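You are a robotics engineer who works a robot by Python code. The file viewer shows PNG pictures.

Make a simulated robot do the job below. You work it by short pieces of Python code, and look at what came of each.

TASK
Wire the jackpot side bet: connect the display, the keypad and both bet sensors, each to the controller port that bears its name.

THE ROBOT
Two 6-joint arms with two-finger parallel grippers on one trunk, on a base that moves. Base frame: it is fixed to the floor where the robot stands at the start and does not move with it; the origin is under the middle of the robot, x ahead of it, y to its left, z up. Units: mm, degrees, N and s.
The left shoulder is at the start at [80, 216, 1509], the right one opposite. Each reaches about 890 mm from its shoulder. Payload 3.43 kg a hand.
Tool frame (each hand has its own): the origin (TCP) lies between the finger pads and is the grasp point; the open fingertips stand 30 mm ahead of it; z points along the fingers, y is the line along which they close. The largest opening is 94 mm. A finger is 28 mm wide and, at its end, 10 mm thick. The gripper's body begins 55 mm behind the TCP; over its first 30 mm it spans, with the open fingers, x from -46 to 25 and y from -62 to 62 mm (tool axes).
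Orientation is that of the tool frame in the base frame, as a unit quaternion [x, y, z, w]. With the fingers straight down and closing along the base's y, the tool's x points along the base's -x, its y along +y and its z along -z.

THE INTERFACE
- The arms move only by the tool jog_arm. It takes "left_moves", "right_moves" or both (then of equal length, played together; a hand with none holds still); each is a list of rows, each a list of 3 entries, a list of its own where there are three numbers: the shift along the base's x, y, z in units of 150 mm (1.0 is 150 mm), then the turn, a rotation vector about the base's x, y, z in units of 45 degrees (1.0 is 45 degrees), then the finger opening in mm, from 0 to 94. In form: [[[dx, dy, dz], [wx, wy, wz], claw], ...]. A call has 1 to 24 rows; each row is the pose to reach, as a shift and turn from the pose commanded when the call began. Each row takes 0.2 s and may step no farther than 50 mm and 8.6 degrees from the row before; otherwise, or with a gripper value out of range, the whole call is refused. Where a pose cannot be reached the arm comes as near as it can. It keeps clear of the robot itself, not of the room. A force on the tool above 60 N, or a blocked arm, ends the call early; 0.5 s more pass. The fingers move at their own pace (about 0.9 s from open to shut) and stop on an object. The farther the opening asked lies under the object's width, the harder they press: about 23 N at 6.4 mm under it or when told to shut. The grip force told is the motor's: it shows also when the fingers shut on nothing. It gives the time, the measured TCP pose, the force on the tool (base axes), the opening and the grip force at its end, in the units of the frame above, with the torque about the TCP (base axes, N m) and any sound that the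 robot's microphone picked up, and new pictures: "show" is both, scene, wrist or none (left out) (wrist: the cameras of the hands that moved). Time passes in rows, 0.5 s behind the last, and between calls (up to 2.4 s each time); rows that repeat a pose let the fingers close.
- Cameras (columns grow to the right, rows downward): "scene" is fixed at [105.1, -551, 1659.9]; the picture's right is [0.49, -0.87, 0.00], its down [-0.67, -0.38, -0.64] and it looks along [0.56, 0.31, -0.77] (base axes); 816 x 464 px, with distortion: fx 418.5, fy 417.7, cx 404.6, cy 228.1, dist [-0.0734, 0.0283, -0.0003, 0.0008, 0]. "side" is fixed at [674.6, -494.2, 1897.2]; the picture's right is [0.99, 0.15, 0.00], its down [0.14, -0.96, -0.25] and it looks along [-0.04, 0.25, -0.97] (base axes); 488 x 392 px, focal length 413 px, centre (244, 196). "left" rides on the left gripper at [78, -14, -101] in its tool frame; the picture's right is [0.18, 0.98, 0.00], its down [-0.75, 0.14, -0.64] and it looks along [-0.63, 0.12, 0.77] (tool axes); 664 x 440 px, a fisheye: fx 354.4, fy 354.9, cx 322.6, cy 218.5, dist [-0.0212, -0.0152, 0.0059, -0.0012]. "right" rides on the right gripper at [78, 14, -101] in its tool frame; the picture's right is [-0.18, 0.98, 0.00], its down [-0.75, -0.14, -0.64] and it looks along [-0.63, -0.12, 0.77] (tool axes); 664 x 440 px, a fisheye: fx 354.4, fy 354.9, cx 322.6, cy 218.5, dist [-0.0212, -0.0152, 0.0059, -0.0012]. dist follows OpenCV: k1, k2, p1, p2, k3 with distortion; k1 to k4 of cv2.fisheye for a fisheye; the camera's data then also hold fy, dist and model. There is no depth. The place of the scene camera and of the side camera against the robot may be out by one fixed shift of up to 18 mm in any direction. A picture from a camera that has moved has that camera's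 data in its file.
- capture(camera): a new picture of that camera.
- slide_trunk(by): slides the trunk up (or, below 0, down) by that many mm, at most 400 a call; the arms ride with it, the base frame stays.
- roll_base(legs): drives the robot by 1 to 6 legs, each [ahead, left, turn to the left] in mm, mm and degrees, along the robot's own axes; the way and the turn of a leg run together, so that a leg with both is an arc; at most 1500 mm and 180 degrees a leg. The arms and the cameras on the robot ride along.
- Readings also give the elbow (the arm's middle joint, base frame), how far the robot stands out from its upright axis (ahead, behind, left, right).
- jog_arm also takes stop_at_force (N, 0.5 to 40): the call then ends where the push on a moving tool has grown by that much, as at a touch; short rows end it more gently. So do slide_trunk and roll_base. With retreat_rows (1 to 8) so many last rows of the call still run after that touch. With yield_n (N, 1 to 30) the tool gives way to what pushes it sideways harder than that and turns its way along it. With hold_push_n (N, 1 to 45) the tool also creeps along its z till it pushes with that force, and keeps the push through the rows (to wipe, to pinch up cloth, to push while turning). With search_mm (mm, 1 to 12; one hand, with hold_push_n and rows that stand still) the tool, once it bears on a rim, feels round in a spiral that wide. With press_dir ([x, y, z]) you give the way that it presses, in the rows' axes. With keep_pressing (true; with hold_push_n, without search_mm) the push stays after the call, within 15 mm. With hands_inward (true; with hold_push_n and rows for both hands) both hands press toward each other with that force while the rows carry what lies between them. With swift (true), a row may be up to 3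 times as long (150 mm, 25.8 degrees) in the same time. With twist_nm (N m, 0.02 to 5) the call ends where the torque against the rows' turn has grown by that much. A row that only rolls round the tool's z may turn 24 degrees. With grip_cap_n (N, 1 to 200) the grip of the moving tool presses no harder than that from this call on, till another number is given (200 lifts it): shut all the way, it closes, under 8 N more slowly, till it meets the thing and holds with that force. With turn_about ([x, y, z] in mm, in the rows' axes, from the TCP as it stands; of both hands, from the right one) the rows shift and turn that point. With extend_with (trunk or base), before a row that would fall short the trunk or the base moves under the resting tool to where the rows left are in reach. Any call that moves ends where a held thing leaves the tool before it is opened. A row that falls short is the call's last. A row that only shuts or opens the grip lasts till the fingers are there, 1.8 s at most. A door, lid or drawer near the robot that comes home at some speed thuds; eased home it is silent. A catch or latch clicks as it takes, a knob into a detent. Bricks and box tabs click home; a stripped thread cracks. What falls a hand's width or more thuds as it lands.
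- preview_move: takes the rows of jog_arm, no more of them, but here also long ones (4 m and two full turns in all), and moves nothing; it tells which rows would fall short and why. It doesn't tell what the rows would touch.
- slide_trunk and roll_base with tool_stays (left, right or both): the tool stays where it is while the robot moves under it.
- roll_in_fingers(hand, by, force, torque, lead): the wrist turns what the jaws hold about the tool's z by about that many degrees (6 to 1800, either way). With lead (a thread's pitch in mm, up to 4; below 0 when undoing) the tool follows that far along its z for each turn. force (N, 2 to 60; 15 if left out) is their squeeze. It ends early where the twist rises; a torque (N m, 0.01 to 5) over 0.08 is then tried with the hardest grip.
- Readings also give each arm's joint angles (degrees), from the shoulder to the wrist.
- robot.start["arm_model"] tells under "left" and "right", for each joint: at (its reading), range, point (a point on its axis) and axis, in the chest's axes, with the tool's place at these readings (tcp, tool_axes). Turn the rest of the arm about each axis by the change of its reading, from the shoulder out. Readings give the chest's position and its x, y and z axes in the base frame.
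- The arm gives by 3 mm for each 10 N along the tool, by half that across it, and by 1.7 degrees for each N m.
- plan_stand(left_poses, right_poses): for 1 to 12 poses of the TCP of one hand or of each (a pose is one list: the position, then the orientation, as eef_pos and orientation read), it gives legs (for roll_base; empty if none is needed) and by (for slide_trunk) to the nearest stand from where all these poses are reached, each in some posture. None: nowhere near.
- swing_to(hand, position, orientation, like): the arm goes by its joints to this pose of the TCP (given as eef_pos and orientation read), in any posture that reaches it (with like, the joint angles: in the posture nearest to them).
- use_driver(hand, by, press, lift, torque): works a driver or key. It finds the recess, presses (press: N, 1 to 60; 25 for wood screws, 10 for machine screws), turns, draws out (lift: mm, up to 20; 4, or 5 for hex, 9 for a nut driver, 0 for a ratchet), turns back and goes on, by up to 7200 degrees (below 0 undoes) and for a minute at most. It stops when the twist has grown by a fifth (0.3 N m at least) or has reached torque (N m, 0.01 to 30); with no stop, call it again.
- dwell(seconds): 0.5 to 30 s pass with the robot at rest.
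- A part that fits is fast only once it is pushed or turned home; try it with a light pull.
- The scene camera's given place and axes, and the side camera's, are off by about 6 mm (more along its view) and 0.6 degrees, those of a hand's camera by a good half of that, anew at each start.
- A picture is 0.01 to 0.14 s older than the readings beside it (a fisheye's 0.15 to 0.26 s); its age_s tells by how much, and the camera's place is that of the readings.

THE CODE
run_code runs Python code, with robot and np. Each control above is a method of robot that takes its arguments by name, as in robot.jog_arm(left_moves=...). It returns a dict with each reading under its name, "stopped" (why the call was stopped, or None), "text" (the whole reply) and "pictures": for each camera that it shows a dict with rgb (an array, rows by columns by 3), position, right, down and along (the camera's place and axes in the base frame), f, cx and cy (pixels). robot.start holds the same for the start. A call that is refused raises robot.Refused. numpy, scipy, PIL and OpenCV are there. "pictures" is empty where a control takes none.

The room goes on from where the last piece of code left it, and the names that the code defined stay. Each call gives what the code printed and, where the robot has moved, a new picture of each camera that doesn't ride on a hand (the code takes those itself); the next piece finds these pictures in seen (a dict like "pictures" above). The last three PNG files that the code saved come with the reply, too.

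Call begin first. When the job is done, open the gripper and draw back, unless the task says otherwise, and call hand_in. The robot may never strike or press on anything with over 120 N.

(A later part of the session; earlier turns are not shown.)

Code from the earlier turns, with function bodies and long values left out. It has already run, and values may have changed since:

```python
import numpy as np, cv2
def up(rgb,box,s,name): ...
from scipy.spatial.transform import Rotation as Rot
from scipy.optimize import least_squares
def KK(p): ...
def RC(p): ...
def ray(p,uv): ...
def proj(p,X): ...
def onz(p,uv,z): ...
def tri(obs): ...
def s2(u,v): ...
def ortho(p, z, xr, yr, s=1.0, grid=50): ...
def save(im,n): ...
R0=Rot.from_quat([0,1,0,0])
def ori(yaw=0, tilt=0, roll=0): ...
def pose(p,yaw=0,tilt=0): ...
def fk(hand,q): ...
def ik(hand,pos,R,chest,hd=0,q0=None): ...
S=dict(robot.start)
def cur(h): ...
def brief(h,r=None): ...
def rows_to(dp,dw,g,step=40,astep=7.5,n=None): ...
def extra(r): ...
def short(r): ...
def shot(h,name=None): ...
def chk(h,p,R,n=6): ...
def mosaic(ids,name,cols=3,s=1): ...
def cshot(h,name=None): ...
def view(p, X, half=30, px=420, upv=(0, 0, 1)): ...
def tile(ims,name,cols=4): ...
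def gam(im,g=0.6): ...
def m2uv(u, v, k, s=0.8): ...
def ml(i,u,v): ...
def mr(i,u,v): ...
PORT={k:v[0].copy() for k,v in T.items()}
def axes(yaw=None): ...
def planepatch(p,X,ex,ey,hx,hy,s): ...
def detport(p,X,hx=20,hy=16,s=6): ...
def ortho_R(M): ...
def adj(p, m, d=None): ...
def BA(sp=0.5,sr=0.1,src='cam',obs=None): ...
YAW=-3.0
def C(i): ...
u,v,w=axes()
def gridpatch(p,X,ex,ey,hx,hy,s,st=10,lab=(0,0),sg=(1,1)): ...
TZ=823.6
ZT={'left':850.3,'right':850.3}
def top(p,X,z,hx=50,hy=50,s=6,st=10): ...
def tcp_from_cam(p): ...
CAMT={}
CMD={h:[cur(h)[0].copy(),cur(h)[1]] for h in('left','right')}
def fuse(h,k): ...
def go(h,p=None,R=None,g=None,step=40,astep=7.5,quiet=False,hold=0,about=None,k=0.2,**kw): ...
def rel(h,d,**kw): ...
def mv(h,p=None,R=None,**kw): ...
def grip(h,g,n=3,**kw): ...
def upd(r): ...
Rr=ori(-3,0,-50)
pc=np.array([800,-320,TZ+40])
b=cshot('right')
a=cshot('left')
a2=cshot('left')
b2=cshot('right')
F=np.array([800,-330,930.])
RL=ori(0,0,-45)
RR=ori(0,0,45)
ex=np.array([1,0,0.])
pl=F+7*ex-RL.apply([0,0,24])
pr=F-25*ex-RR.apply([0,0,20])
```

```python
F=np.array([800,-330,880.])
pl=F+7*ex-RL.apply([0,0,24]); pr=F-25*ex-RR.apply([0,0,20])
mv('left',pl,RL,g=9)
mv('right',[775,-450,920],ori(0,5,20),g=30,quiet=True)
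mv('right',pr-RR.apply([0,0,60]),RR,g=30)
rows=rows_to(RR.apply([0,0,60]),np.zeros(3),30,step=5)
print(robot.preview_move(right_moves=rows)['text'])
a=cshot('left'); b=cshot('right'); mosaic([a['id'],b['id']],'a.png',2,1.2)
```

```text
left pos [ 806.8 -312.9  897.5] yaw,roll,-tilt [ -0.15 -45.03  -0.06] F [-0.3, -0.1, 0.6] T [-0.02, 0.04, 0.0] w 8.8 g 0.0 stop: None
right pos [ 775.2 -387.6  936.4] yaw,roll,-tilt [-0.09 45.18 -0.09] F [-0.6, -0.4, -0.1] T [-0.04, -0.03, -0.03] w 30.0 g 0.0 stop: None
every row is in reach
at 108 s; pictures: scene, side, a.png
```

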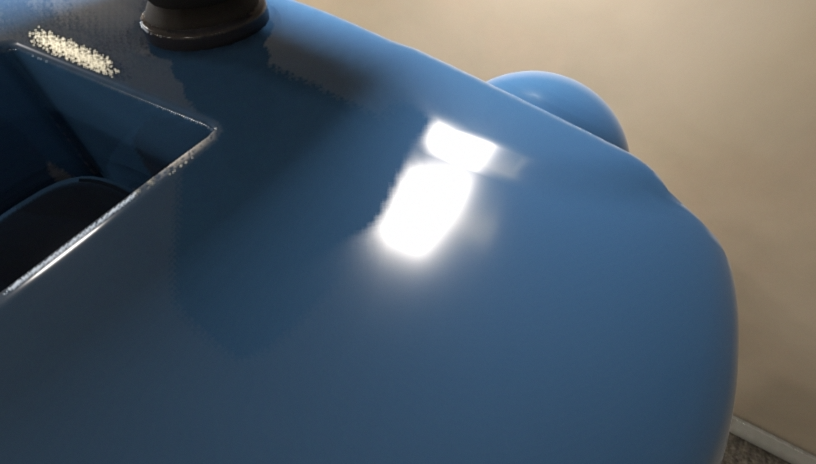

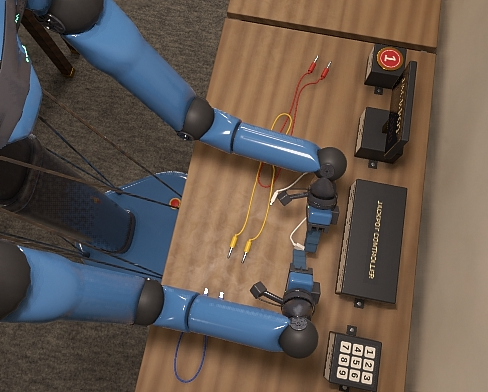

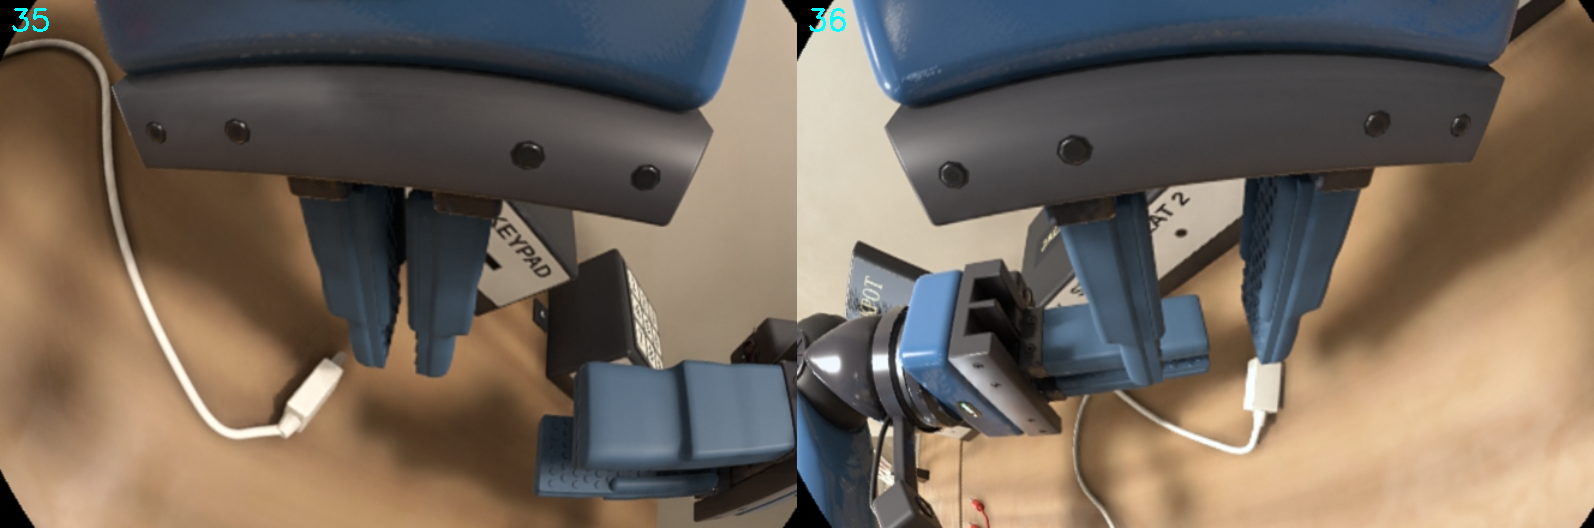

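```python
r=rel('right',RR.apply([0,0,60]),step=4,stop_at_force=4)
a2=cshot('left'); b2=cshot('right'); mosaic([a2['id'],b2['id']],'a.png',2,1.2)
print(cur('left')[0],cur('right')[0])
r=rel('right',RR.apply([0,0,-60]),step=10)
X,e=tri([(C(35),(663-313/1.2,439-390/1.2)),(C(36),(663-(1265-797)/1.2,439-385/1.2))]);print(X,e)
tile([view(C(i),X,30,520) for i in (35,36,34)],'b.png',3)
```

```text
right pos [ 774.8 -344.4  894.3] yaw,roll,-tilt [-0.09 45.18 -0.09] F [0.4, 0.7, 0.7] T [-0.01, -0.02, -0.03] w 30.0 g 0.0 stop: None
[ 806.6 -312.8  897.8] [ 774.9 -344.5  894.7]
right pos [ 774.9 -387.8  937. ] yaw,roll,-tilt [-0.03 45.18 -0.24] F [-0.7, -0.3, -0.6] T [-0.02, 0.01, -0.01] w 30.0 g 0.1 stop: None
[ 791.47 -329.95  827.26] [2.2, 1.6]
at 115 s; pictures: scene, side, a.png, b.png
```

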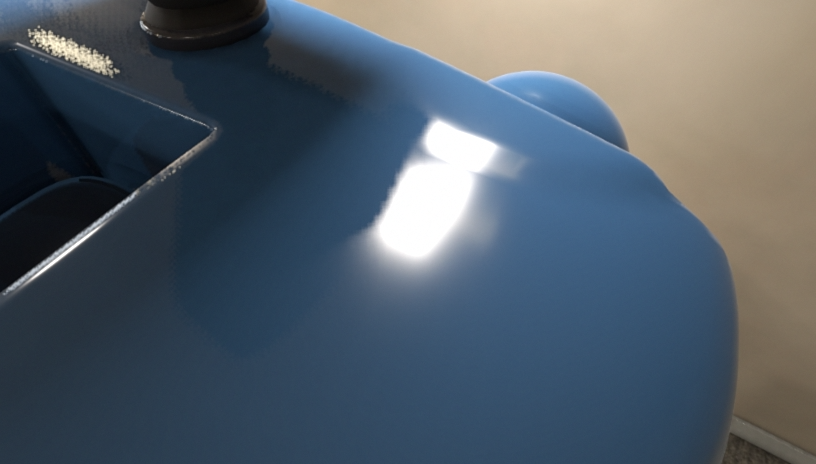

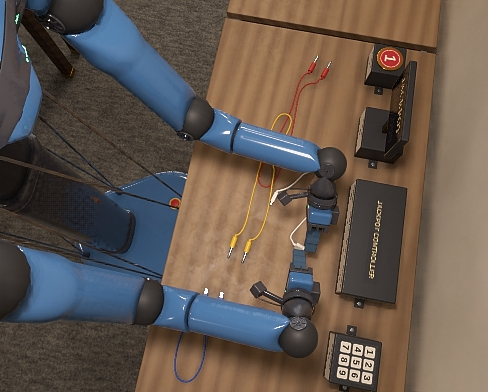

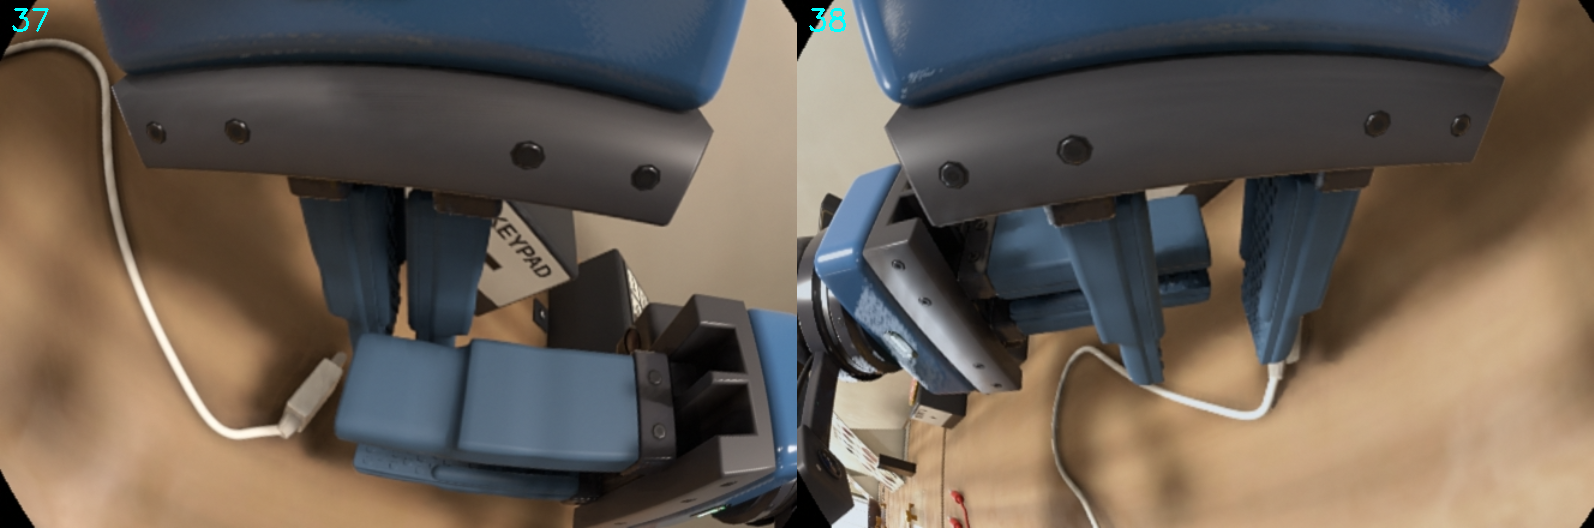

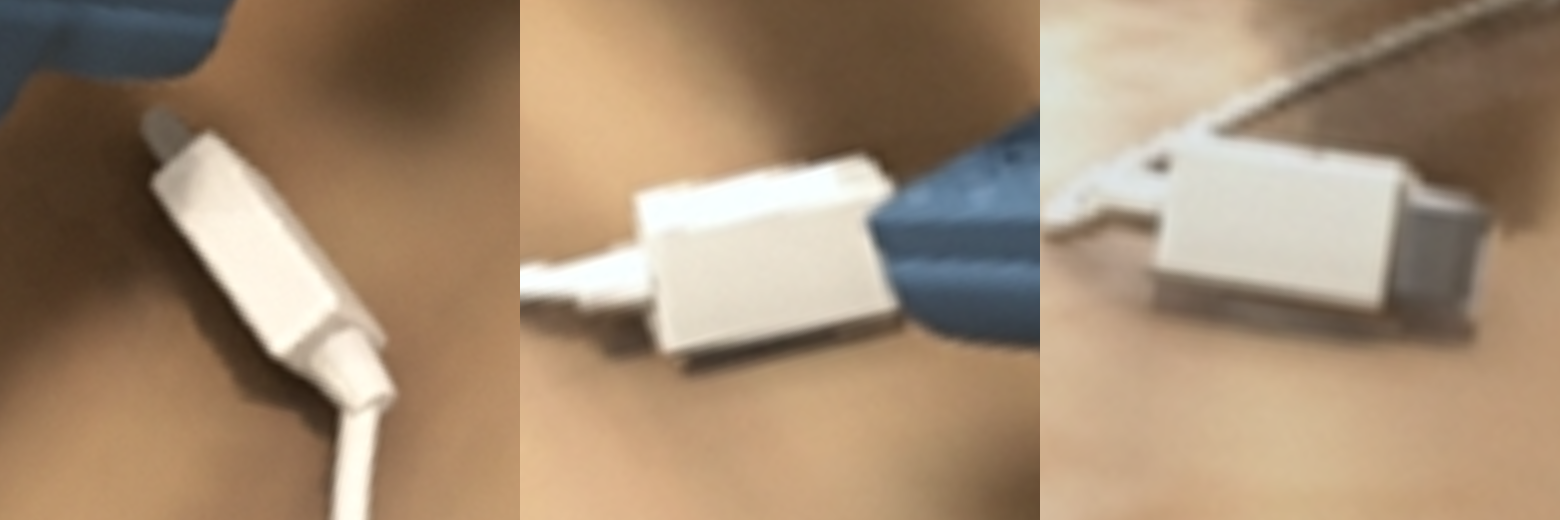

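```python
mv('right',[780,-470,920],ori(30,20,10),g=94,quiet=True)
mv('right',[780,-470,890],ori(90,40),quiet=True)
mv('left',[800,-332,895],ori(-22,0),g=60,quiet=True)
a=cshot('left'); b=cshot('right')
VW=[]
def vw(p,X,half=30,px=520,upv=(0,0,1),g=1.0,models=()):
    X=np.array(X,float); a=X-p['position']; d=np.linalg.norm(a); a/=d
    r=np.cross(a,upv); r/=np.linalg.norm(r); dn=np.cross(a,r)
    im=gam(view(p,X,half,px,upv),g); V=dict(p=p,X=X,r=r,dn=dn,a=a,d=d,half=half,px=px); VW.append(V)
    for segs,col in models:
        for A,B in segs:
            pa,pb=vproj(V,A),vproj(V,B); cv2.line(im,tuple(np.round(pa*16).astype(int)),tuple(np.round(pb*16).astype(int)),col,1,cv2.LINE_AA,4)
    cv2.putText(im,'v%d'%(len(VW)-1),(4,18),0,.6,(0,255,255),2)
    return im
def vproj(V,P):
    c=np.array(P,float)-V['p']['position']; c=c*V['d']/(c@V['a'])
    return np.array([c@V['r'],c@V['dn']])/(2*V['half'])*V['px']+(V['px']-1)/2
def vpt(i,u,v):
    V=VW[i]; u%=V['px']; v%=V['px']; s=2*V['half']/V['px']
    return (V['p'],proj(V['p'],V['X']+(u-(V['px']-1)/2)*s*V['r']+(v-(V['px']-1)/2)*s*V['dn'])[0])
def boxsegs(x0,x1,wy,wz):
    c=[np.array([x,sy*wy/2,sz*wz/2]) for x in(x0,x1) for sy,sz in((1,1),(1,-1),(-1,-1),(-1,1))]
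    return [(c[i],c[(i+1)%4]) for i in range(4)]+[(c[4+i],c[4+(i+1)%4]) for i in range(4)]+[(c[i],c[i+4]) for i in range(4)]
# plug frame: origin at the body's front centre, x ahead, y wide, z thin
MOD={'white':boxsegs(-28,0,16,9)+boxsegs(0,10,12,4.5)}
def place(m,Fp,R,col=(255,0,0)): return ([(Fp+R.apply(A),Fp+R.apply(B)) for A,B in MOD[m]],col)
def prot(yaw,pitch,roll): return Rot.from_euler('ZYX',[yaw,pitch,roll],degrees=True)
X=np.array([793,-331,832.])
tile([vw(C(a),X,30,760),vw(C(b),X,30,760)],'a.png',2)
```

```text
at 122 s; pictures: scene, side, a.png
```

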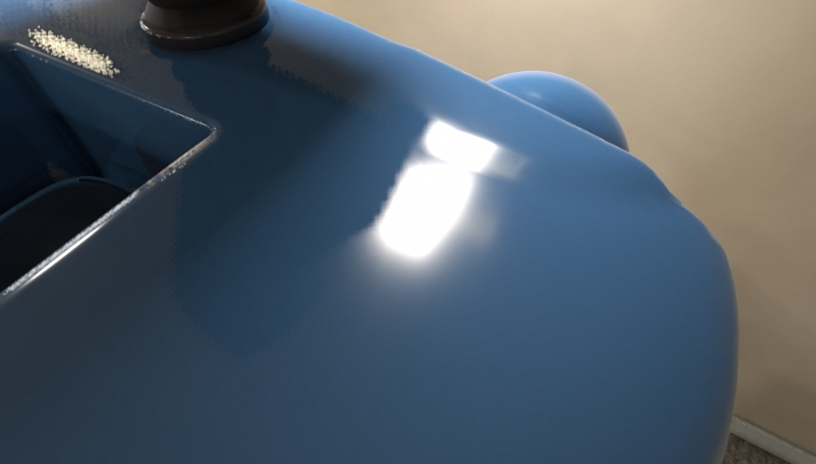

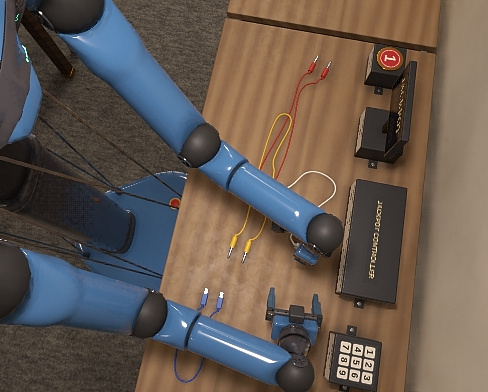

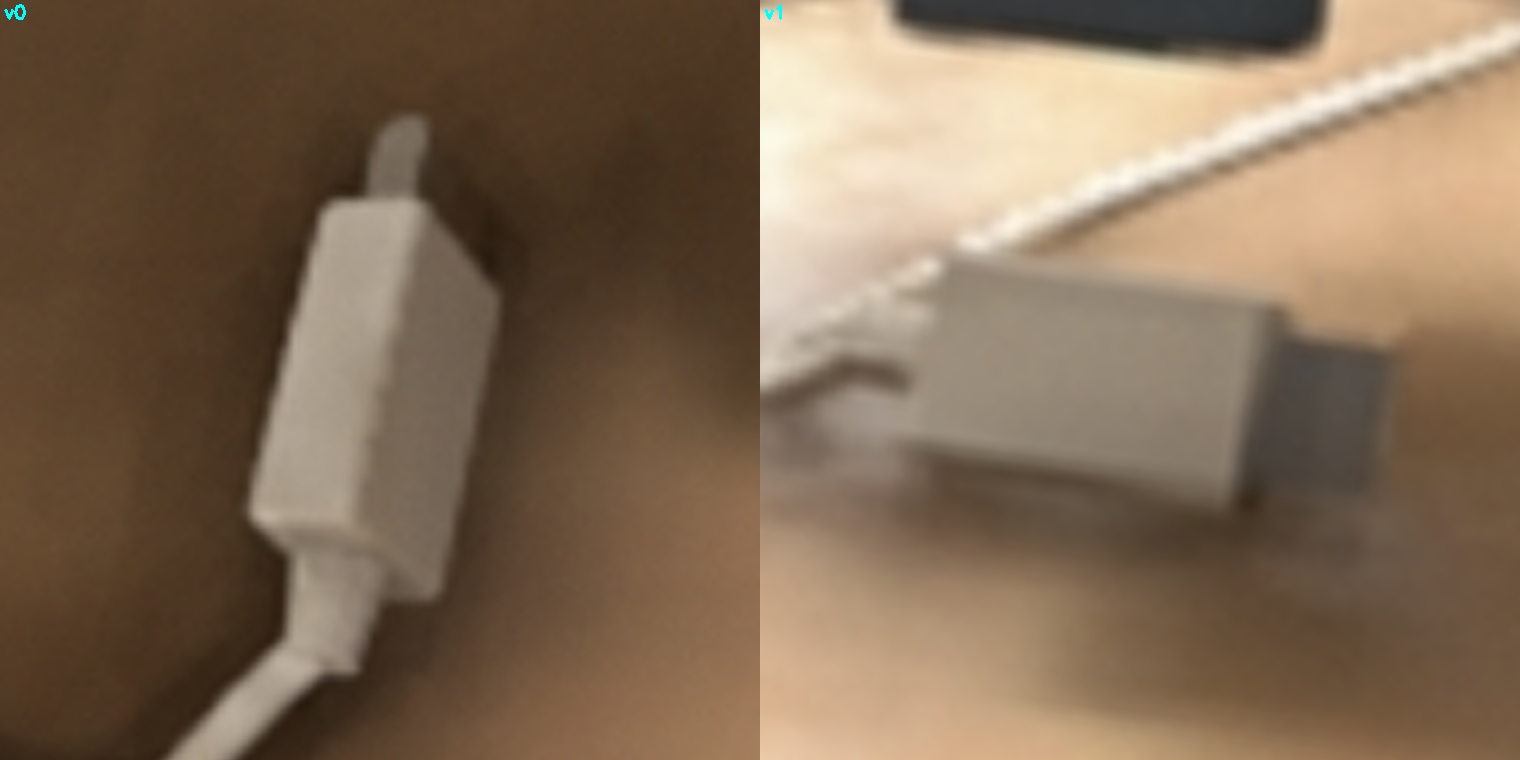

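```python
def fitpose(cl,x0,prior=None):
    def f(x):
        R=prot(*x[3:6]); r=[]
        for P_,(p,uv) in cl: r.append(proj(p,x[:3]+R.apply(P_))[0]-uv)
        r=np.ravel(r)
        if prior is not None: r=np.r_[r,prior(x)]
        return r
    s=least_squares(f,np.array(x0,float)); print('fit',s.x,'rms',np.sqrt(np.mean(s.fun**2)).round(2)); return s.x
cl=[((0,8,-4.5),vpt(0,324,199)),((0,8,4.5),vpt(0,424,198)),((-28,8,-4.5),vpt(0,248,515)),((-28,8,4.5),vpt(0,355,522)),((0,-8,4.5),vpt(0,502,292)),((-28,-8,4.5),vpt(0,440,600)),
    ((-28,8,4.5),vpt(1,945,262)),((0,8,4.5),vpt(1,1268,305)),((0,-8,4.5),vpt(1,1232,510)),((-28,-8,4.5),vpt(1,903,440))]
x=fitpose(cl,[805,-335,832,-22,0,68])
m=[place('white',x[:3],prot(*x[3:]))]
tile([vw(C(a),X,30,600,models=m),vw(C(b),X,30,600,models=m)],'a.png',2)
```

```text
fit [ 803.88 -336.11  830.85  -22.24    4.28   64.7 ] rms 1.08
at 122 s; pictures: a.png
```

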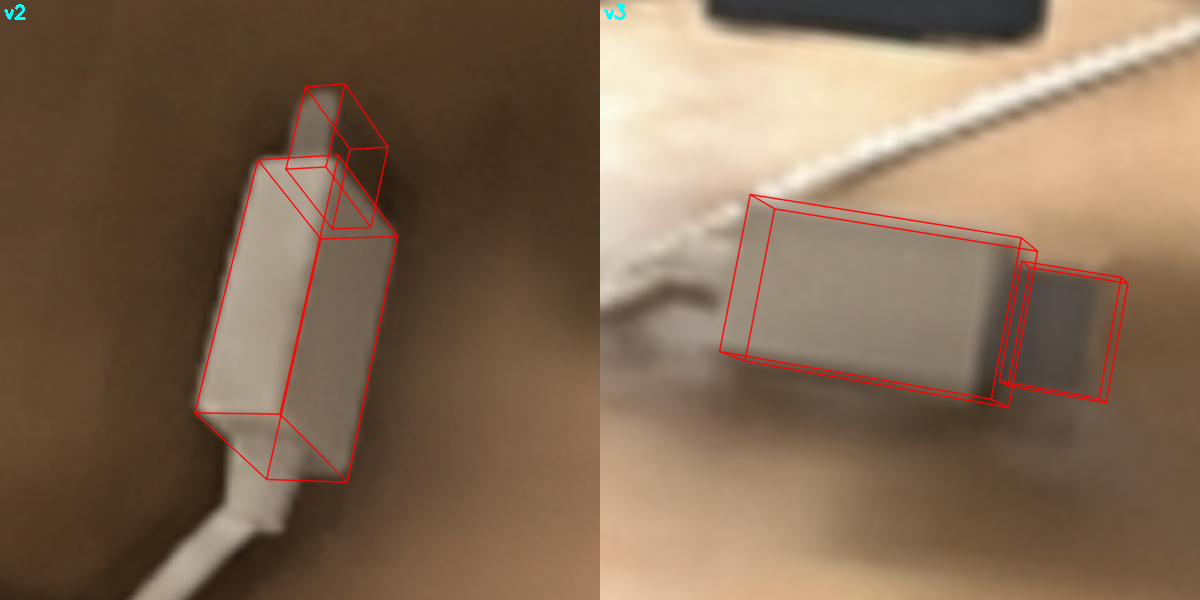

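```python
Fp=x[:3].copy(); e=prot(x[3],0,0).apply([1,0,0])
p=Fp+6.5*e; 
mv('left',[p[0],p[1],872],ori(x[3],0),g=30,quiet=True)
mv('left',[p[0],p[1],ZT['left']+4],ori(x[3],0),g=30,step=5,stop_at_force=5)
grip('left',0)
rel('left',[0,0,30],step=10,quiet=True)
a=cshot('left'); b=cshot('right')
X=CMD['left'][0]-[0,0,23]-15*e
tile([vw(C(a),X,35,760),vw(C(b),X,35,760)],'a.png',2)
```

```text
left pos [ 810.1 -339.3  853.4] yaw,roll,-tilt [-22.48  -0.18   0.31] F [0.4, 0.0, 0.4] T [-0.02, 0.0, -0.02] w 29.5 g 0.0 stop: None
left pos [ 810.4 -339.4  852.9] yaw,roll,-tilt [-22.48  -0.18   0.31] F [0.1, 0.5, 0.4] T [-0.06, 0.0, 0.03] w 8.4 g 23.0 stop: None
at 127 s; pictures: scene, side, a.png
```

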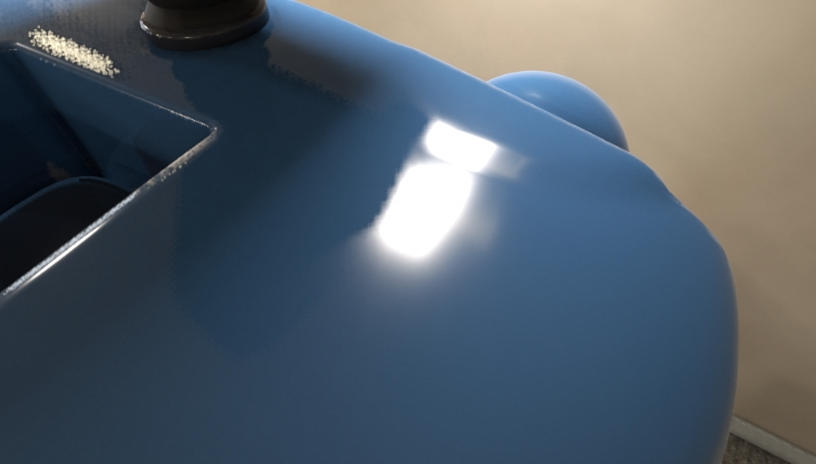

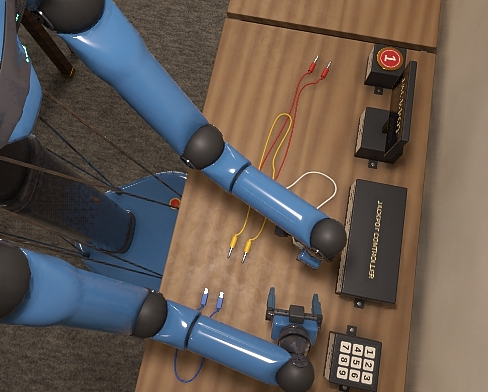

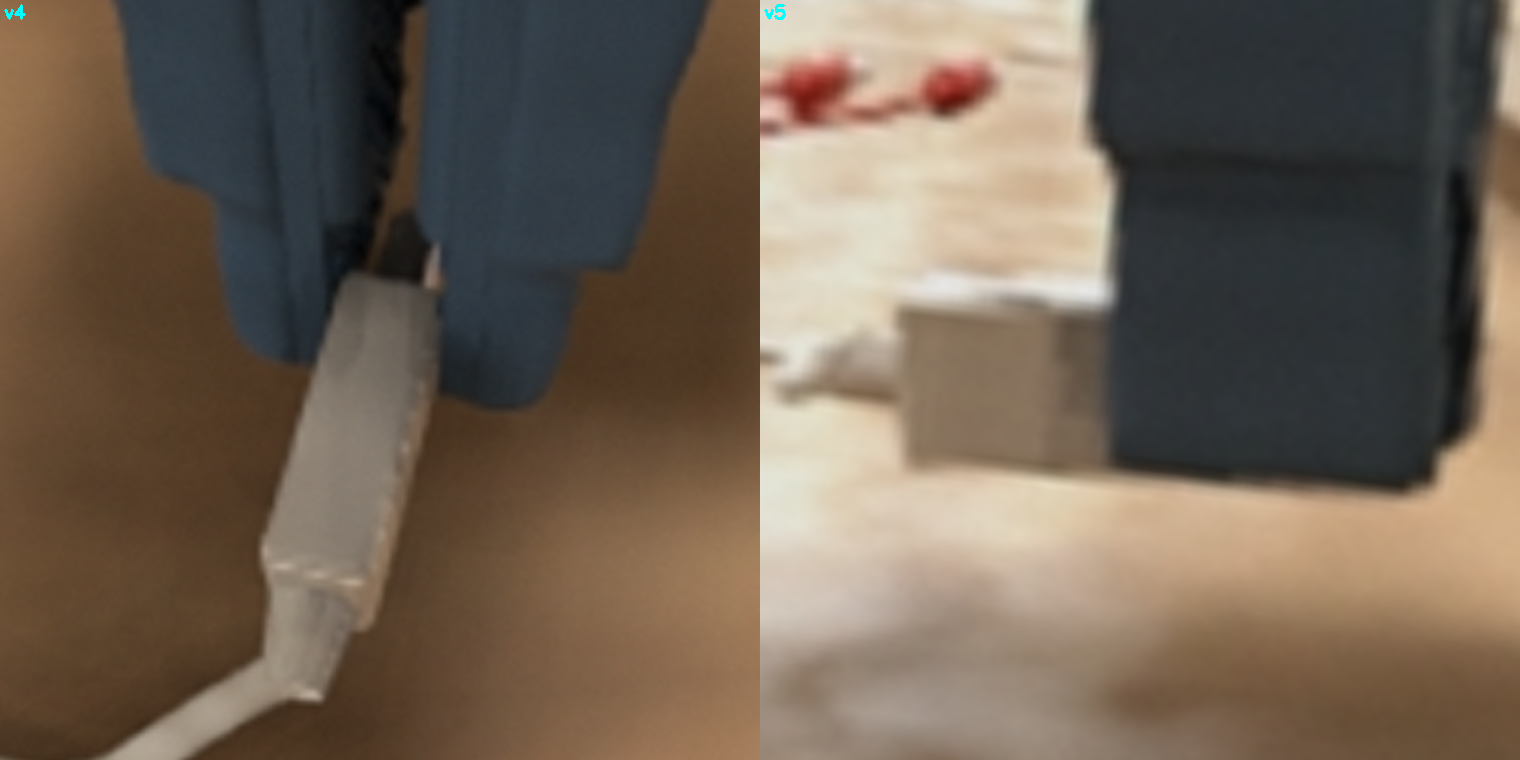

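```python
F=np.array([800,-330,875.])
pl=F+6.5*ex-RL.apply([0,0,23]); pr=F-25*ex-RR.apply([0,0,20])
mv('left',pl,RL,step=15,astep=5)
mv('right',[775,-460,915],ori(30,20,10),g=34,quiet=True)
mv('right',[775,-440,920],ori(0,5,25),quiet=True)
mv('right',pr-RR.apply([0,0,35]),RR)
a=cshot('left'); b=cshot('right')
m=[place('white',F,prot(0,0,45))]
tile([vw(C(a),F-15*ex,35,760,upv=ex,models=m),vw(C(b),F-15*ex,35,760,upv=ex,models=m)],'a.png',2)
```

```text
left pos [ 805.7 -313.4  891.2] yaw,roll,-tilt [ -0.51 -45.03  -0.34] F [0.3, 1.0, -0.1] T [0.01, -0.02, -0.01] w 8.4 g 23.5 stop: None
right pos [ 775.1 -370.   915.1] yaw,roll,-tilt [-0.24 44.82 -0.03] F [-1.0, 0.4, 0.2] T [-0.04, 0.0, -0.01] w 33.9 g 0.1 stop: None
at 135 s; pictures: scene, side, a.png
```

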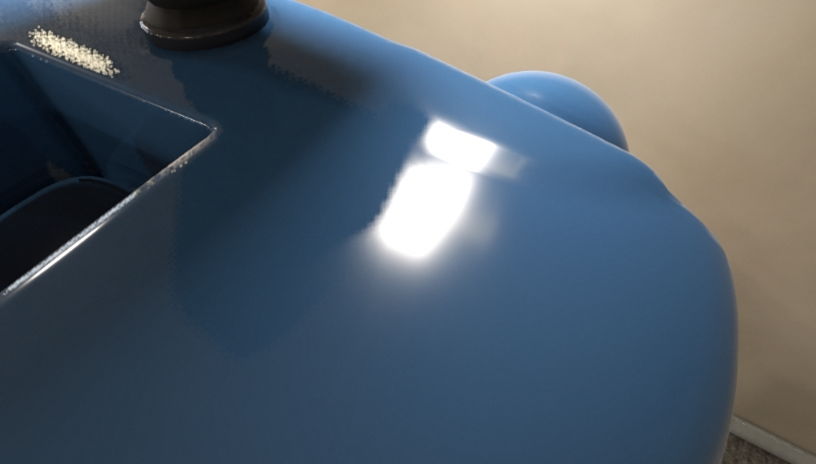

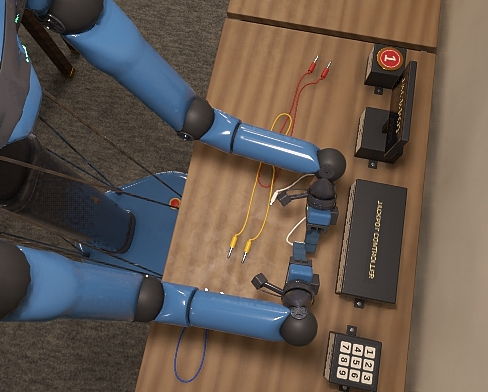

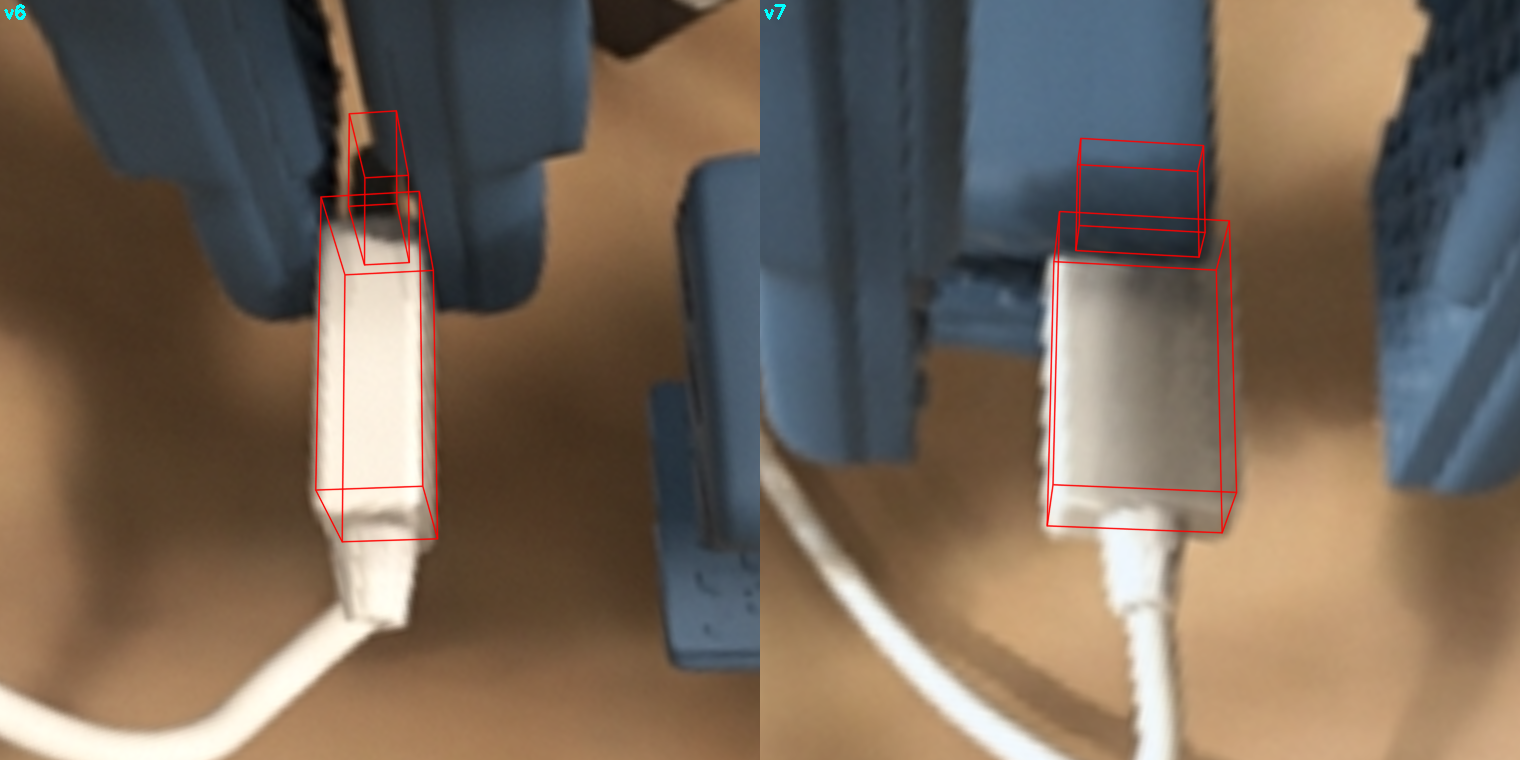

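```python
r=rel('right',RR.apply([0,0,35]),step=4,stop_at_force=4); assert not short(r)
grip('right',0); brief('left')
assert 13<S['right_gripper_width']<19
grip('left',26)
r=rel('left',RL.apply([0,0,-50])+[5,0,0],step=8); brief('right')
a=cshot('left'); b=cshot('right')
tile([vw(C(a),F-15*ex,35,760,upv=ex,models=m),vw(C(b),F-15*ex,35,760,upv=ex,models=m)],'a.png',2)
```

```text
right pos [ 775.4 -344.3  890. ] yaw,roll,-tilt [-0.43 45.18  0.43] F [-0.5, 0.0, 0.1] T [-0.02, 0.02, 0.0] w 33.9 g 0.1 stop: None
right pos [ 775.2 -345.4  890.7] yaw,roll,-tilt [-0.36 45.03  0.27] F [-0.7, -1.8, -1.5] T [-0.02, 0.0, 0.01] w 15.9 g 23.4 stop: None
left pos [ 805.7 -313.7  891.8] yaw,roll,-tilt [ -0.45 -44.92  -0.19] F [-0.7, 1.1, 2.0] T [0.03, 0.05, -0.07] w 8.4 g 23.0 stop: None
left pos [ 805.6 -314.6  891.4] yaw,roll,-tilt [  0.03 -44.92  -0.24] F [0.5, 0.4, -0.5] T [-0.03, -0.01, -0.02] w 26.5 g 0.0 stop: None
left pos [ 810.9 -277.3  926.4] yaw,roll,-tilt [  0.03 -44.92  -0.24] F [-0.1, 1.2, 0.1] T [-0.01, -0.01, 0.01] w 26.5 g 0.1 stop: None
right pos [ 775.3 -345.   891. ] yaw,roll,-tilt [-0.58 45.28  0.49] F [-0.1, 0.1, 0.0] T [-0.01, 0.01, -0.02] w 15.9 g 23.2 stop: None
at 142 s; pictures: scene, side, a.png
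```

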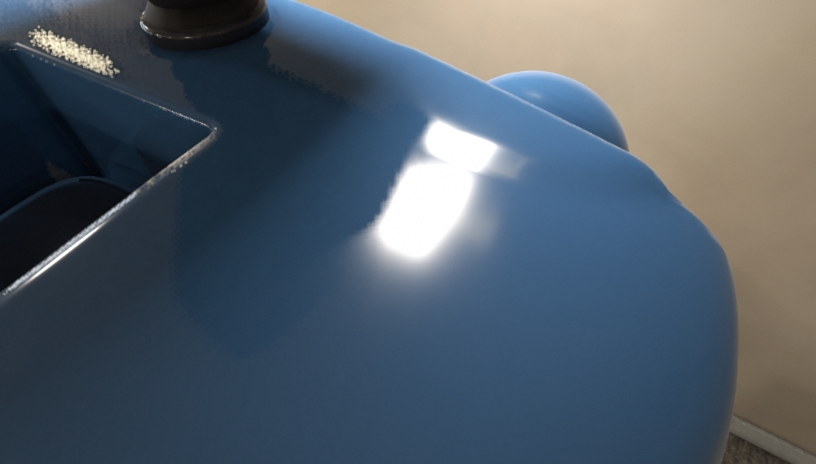

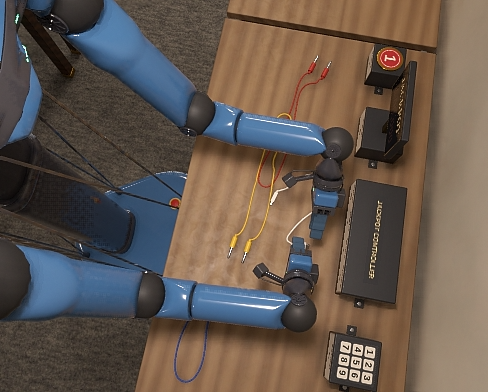

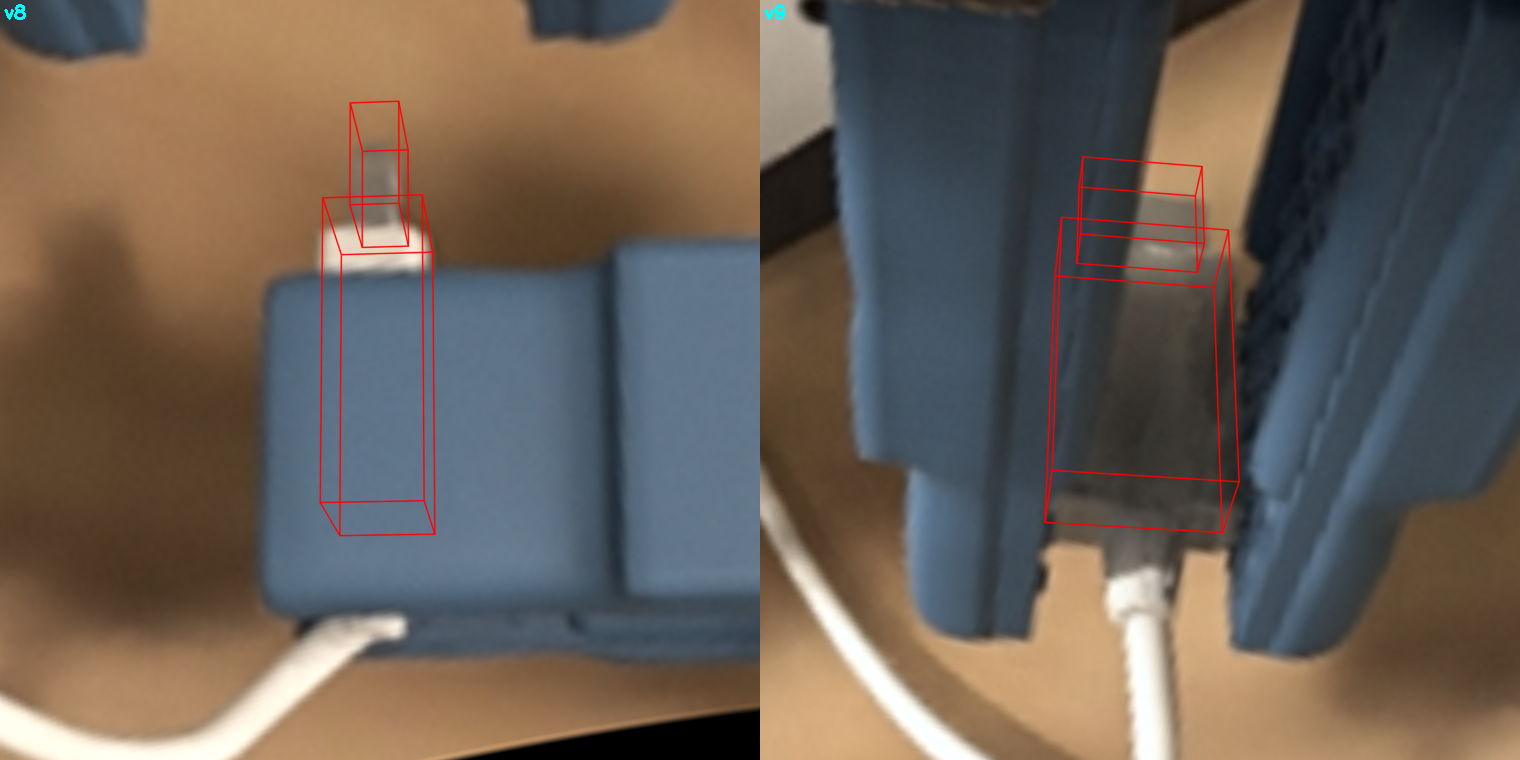

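```python
def watchpose(h,X,yaw,dist=220,depr=13,tilt=55):
    R=ori(yaw,tilt); d=Rot.from_euler('z',yaw,degrees=True).apply([np.cos(np.radians(depr)),0,-np.sin(np.radians(depr))])
    return np.array(X)-dist*d-R.apply(CAMT[h]),R
mv('left',[800,-230,930],ori(-30,20,-15),g=0,quiet=True)
FT=np.array([-23,0,20.5])   # body front in the right tool frame
Ri=ori(YAW,0)
mv('right',PORT['cK']-25*u-Ri.apply(FT),Ri,step=15,astep=5)
p,R=watchpose('left',PORT['cK']-12*u,-72); print(p,chk('left',p,R))
mv('left',p,R)
a=cshot('left'); b=cshot('right')
mosaic([a['id'],b['id']],'b.png',2,1.2)
def inhand(h,FT,pitch=0): 
    p,R=CMD[h]; return p+R.apply(FT), R*R0.inv()*prot(0,pitch,0)
m=[place('white',*inhand('right',FT))]
tile([vw(C(a),PORT['cK']-15*u,35,760,models=m),vw(C(b),PORT['cK']-15*u,35,760,models=m)],'a.png',2)
```

```text
right pos [ 842.3 -390.1  885. ] yaw,roll,-tilt [-3.09 -0.12  0.11] F [0.4, 0.5, -0.3] T [-0.01, 0.02, 0.03] w 15.9 g 23.2 stop: None
[ 866.12 -303.36  918.99] (0, np.float64(1031.0), array([ -9.,  22.,  73.,  51., -72., -70.]))
left pos [ 867.3 -303.8  918.6] yaw,roll,-tilt [-71.76   0.13 -55.06] F [0.3, 0.6, -0.2] T [-0.01, 0.02, 0.05] w 0.2 g 15.9 stop: None
at 150 s; pictures: scene, side, b.png, a.png
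```

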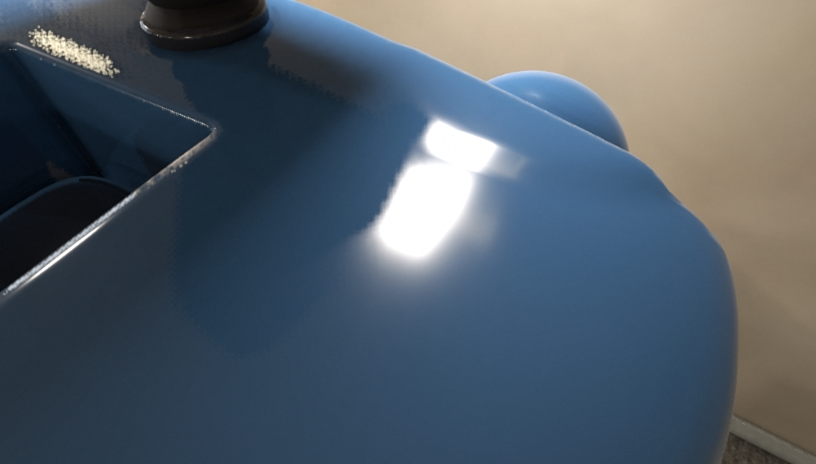

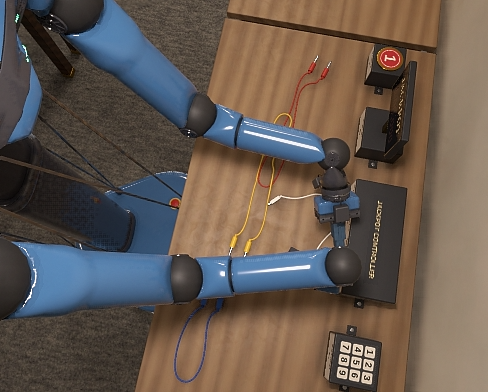

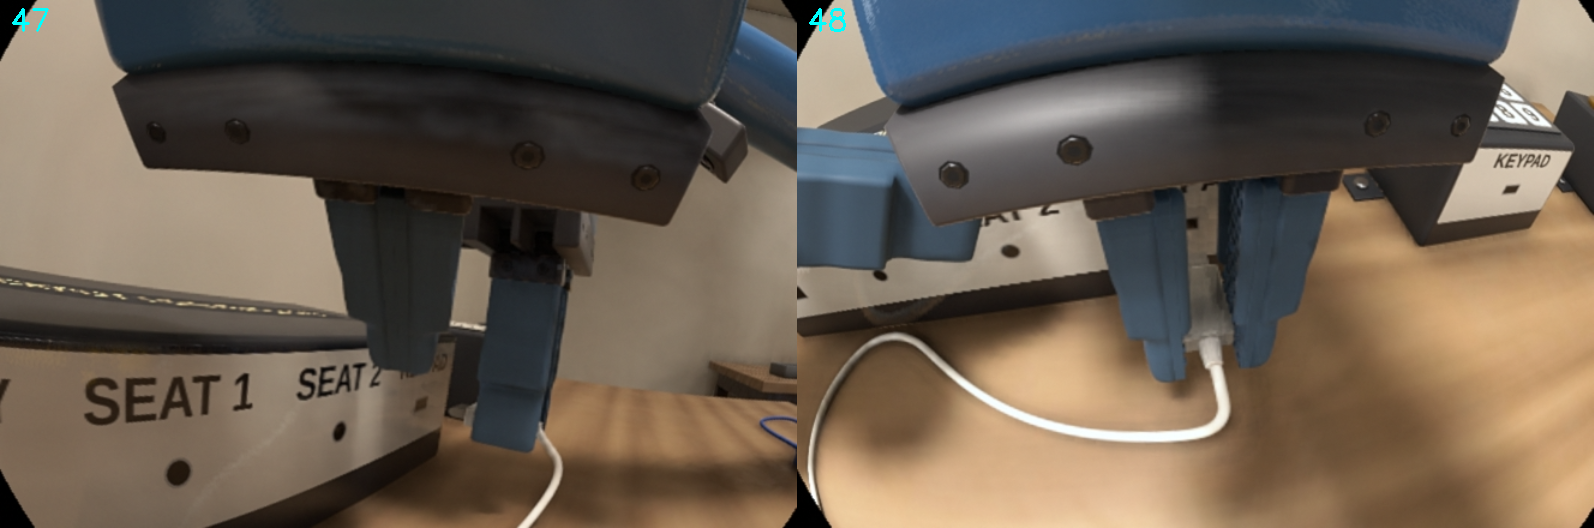

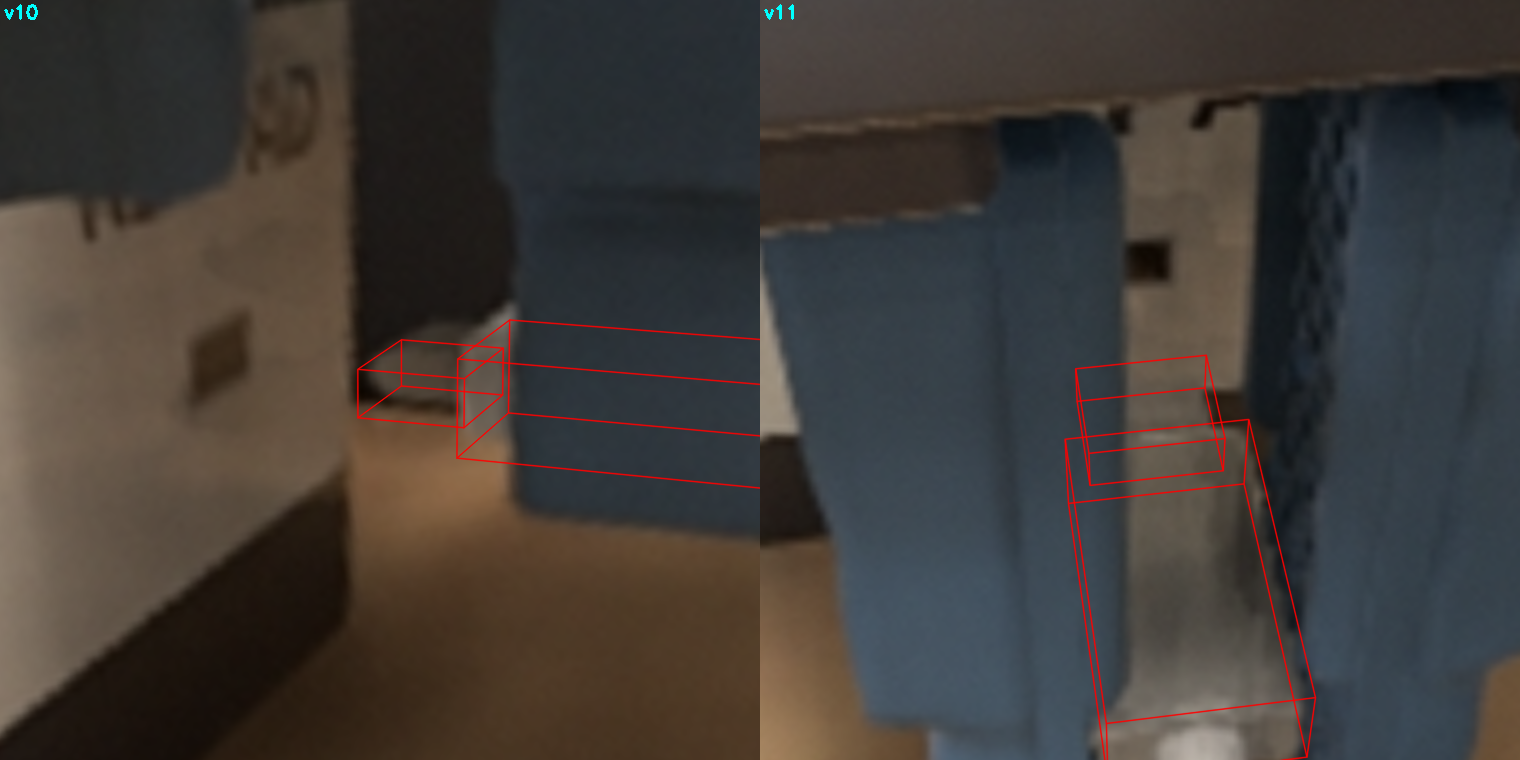

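```python
def reg(p,use=None,extra=(),verbose=True):
    c=C(p); ob=list(extra)
    for k,X in PORT.items():
        if use is not None and k not in use: continue
        uv=proj(c,X)[0]
        if not(5<uv[0]<659 and 5<uv[1]<435) or np.linalg.norm(X-c['position'])>350: continue
        o,_=detport2(c,X)
        if o and np.linalg.norm(o['X']-X)<7 and abs(o['size'][0]-PS[k][0])<1.0 and abs(o['size'][1]-PS[k][1])<1.0: ob.append((k,X,o['uv']))
    def f(d):
        cc=adj(c,np.zeros(6),d); return np.r_[np.ravel([(proj(cc,X)[0]-uv)/0.25 for k,X,uv in ob]),d[:3]/0.8,d[3:]/0.12]
    s=least_squares(f,np.zeros(6))
    if verbose: print('reg',p['id'],[o[0] for o in ob],s.x,'res',s.fun[:-6]*.25)
    return adj(c,np.zeros(6),s.x)
PS={k:(13.3,9.3) if 'D' in k else (13.3,5.8) if 'K' in k else (6.7,6.7) for k in PORT}
def detport2(p,X,hx=16,hy=11,s=6):
    q=dict(p); im,_,_=planepatch(p,X,-v,-w,hx,hy,2); k=150/max(20,np.percentile(im.mean(2),70))
    q['rgb']=np.clip(p['rgb']*k,0,255).astype(np.uint8)
    q2=detport(q,X,hx,hy,s)
    return q2
def portm(k,col=(0,255,0)):
    X=PORT[k]
    if 'D' in k or 'K' in k:
        a,b=PS[k]; c=[X+sa*a/2*v+sb*b/2*w for sa,sb in((1,1),(1,-1),(-1,-1),(-1,1))]
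    else: c=[X+3.85*(np.cos(t)*v+np.sin(t)*w) for t in np.linspace(0,2*np.pi,16,endpoint=False)]
    return ([(c[i],c[(i+1)%len(c)]) for i in range(len(c))],col)
MOD['white']=boxsegs(-28,0,17,9)+boxsegs(0,8,12,4.5)+boxsegs(8,10,9,1.5)[4:8]
ca,cb=reg(a),reg(b)
m=[place('white',PORT['cK']-25*u,prot(YAW,0,0)),portm('cK')]
tile([vw(ca,PORT['cK']-15*u,22,760,g=.6,models=m),vw(cb,PORT['cK']-15*u,22,760,g=.6,models=m),vw(ca,PORT['cK']-15*u,22,760,g=.6),vw(cb,PORT['cK']-15*u,22,760,g=.6)],'a.png',2)
```

```text
reg 47 ['c1', 'c2', 'cK'] [-0.85  0.46 -0.58 -0.03  0.04 -0.05] res [ 0.01 -0.02  0.03 -0.09 -0.08  0.11]
reg 48 ['c2', 'K'] [ 0.52 -1.42 -0.78 -0.04  0.01 -0.07] res [-0.09  0.02  0.04 -0.02]
at 150 s; pictures: a.png
```

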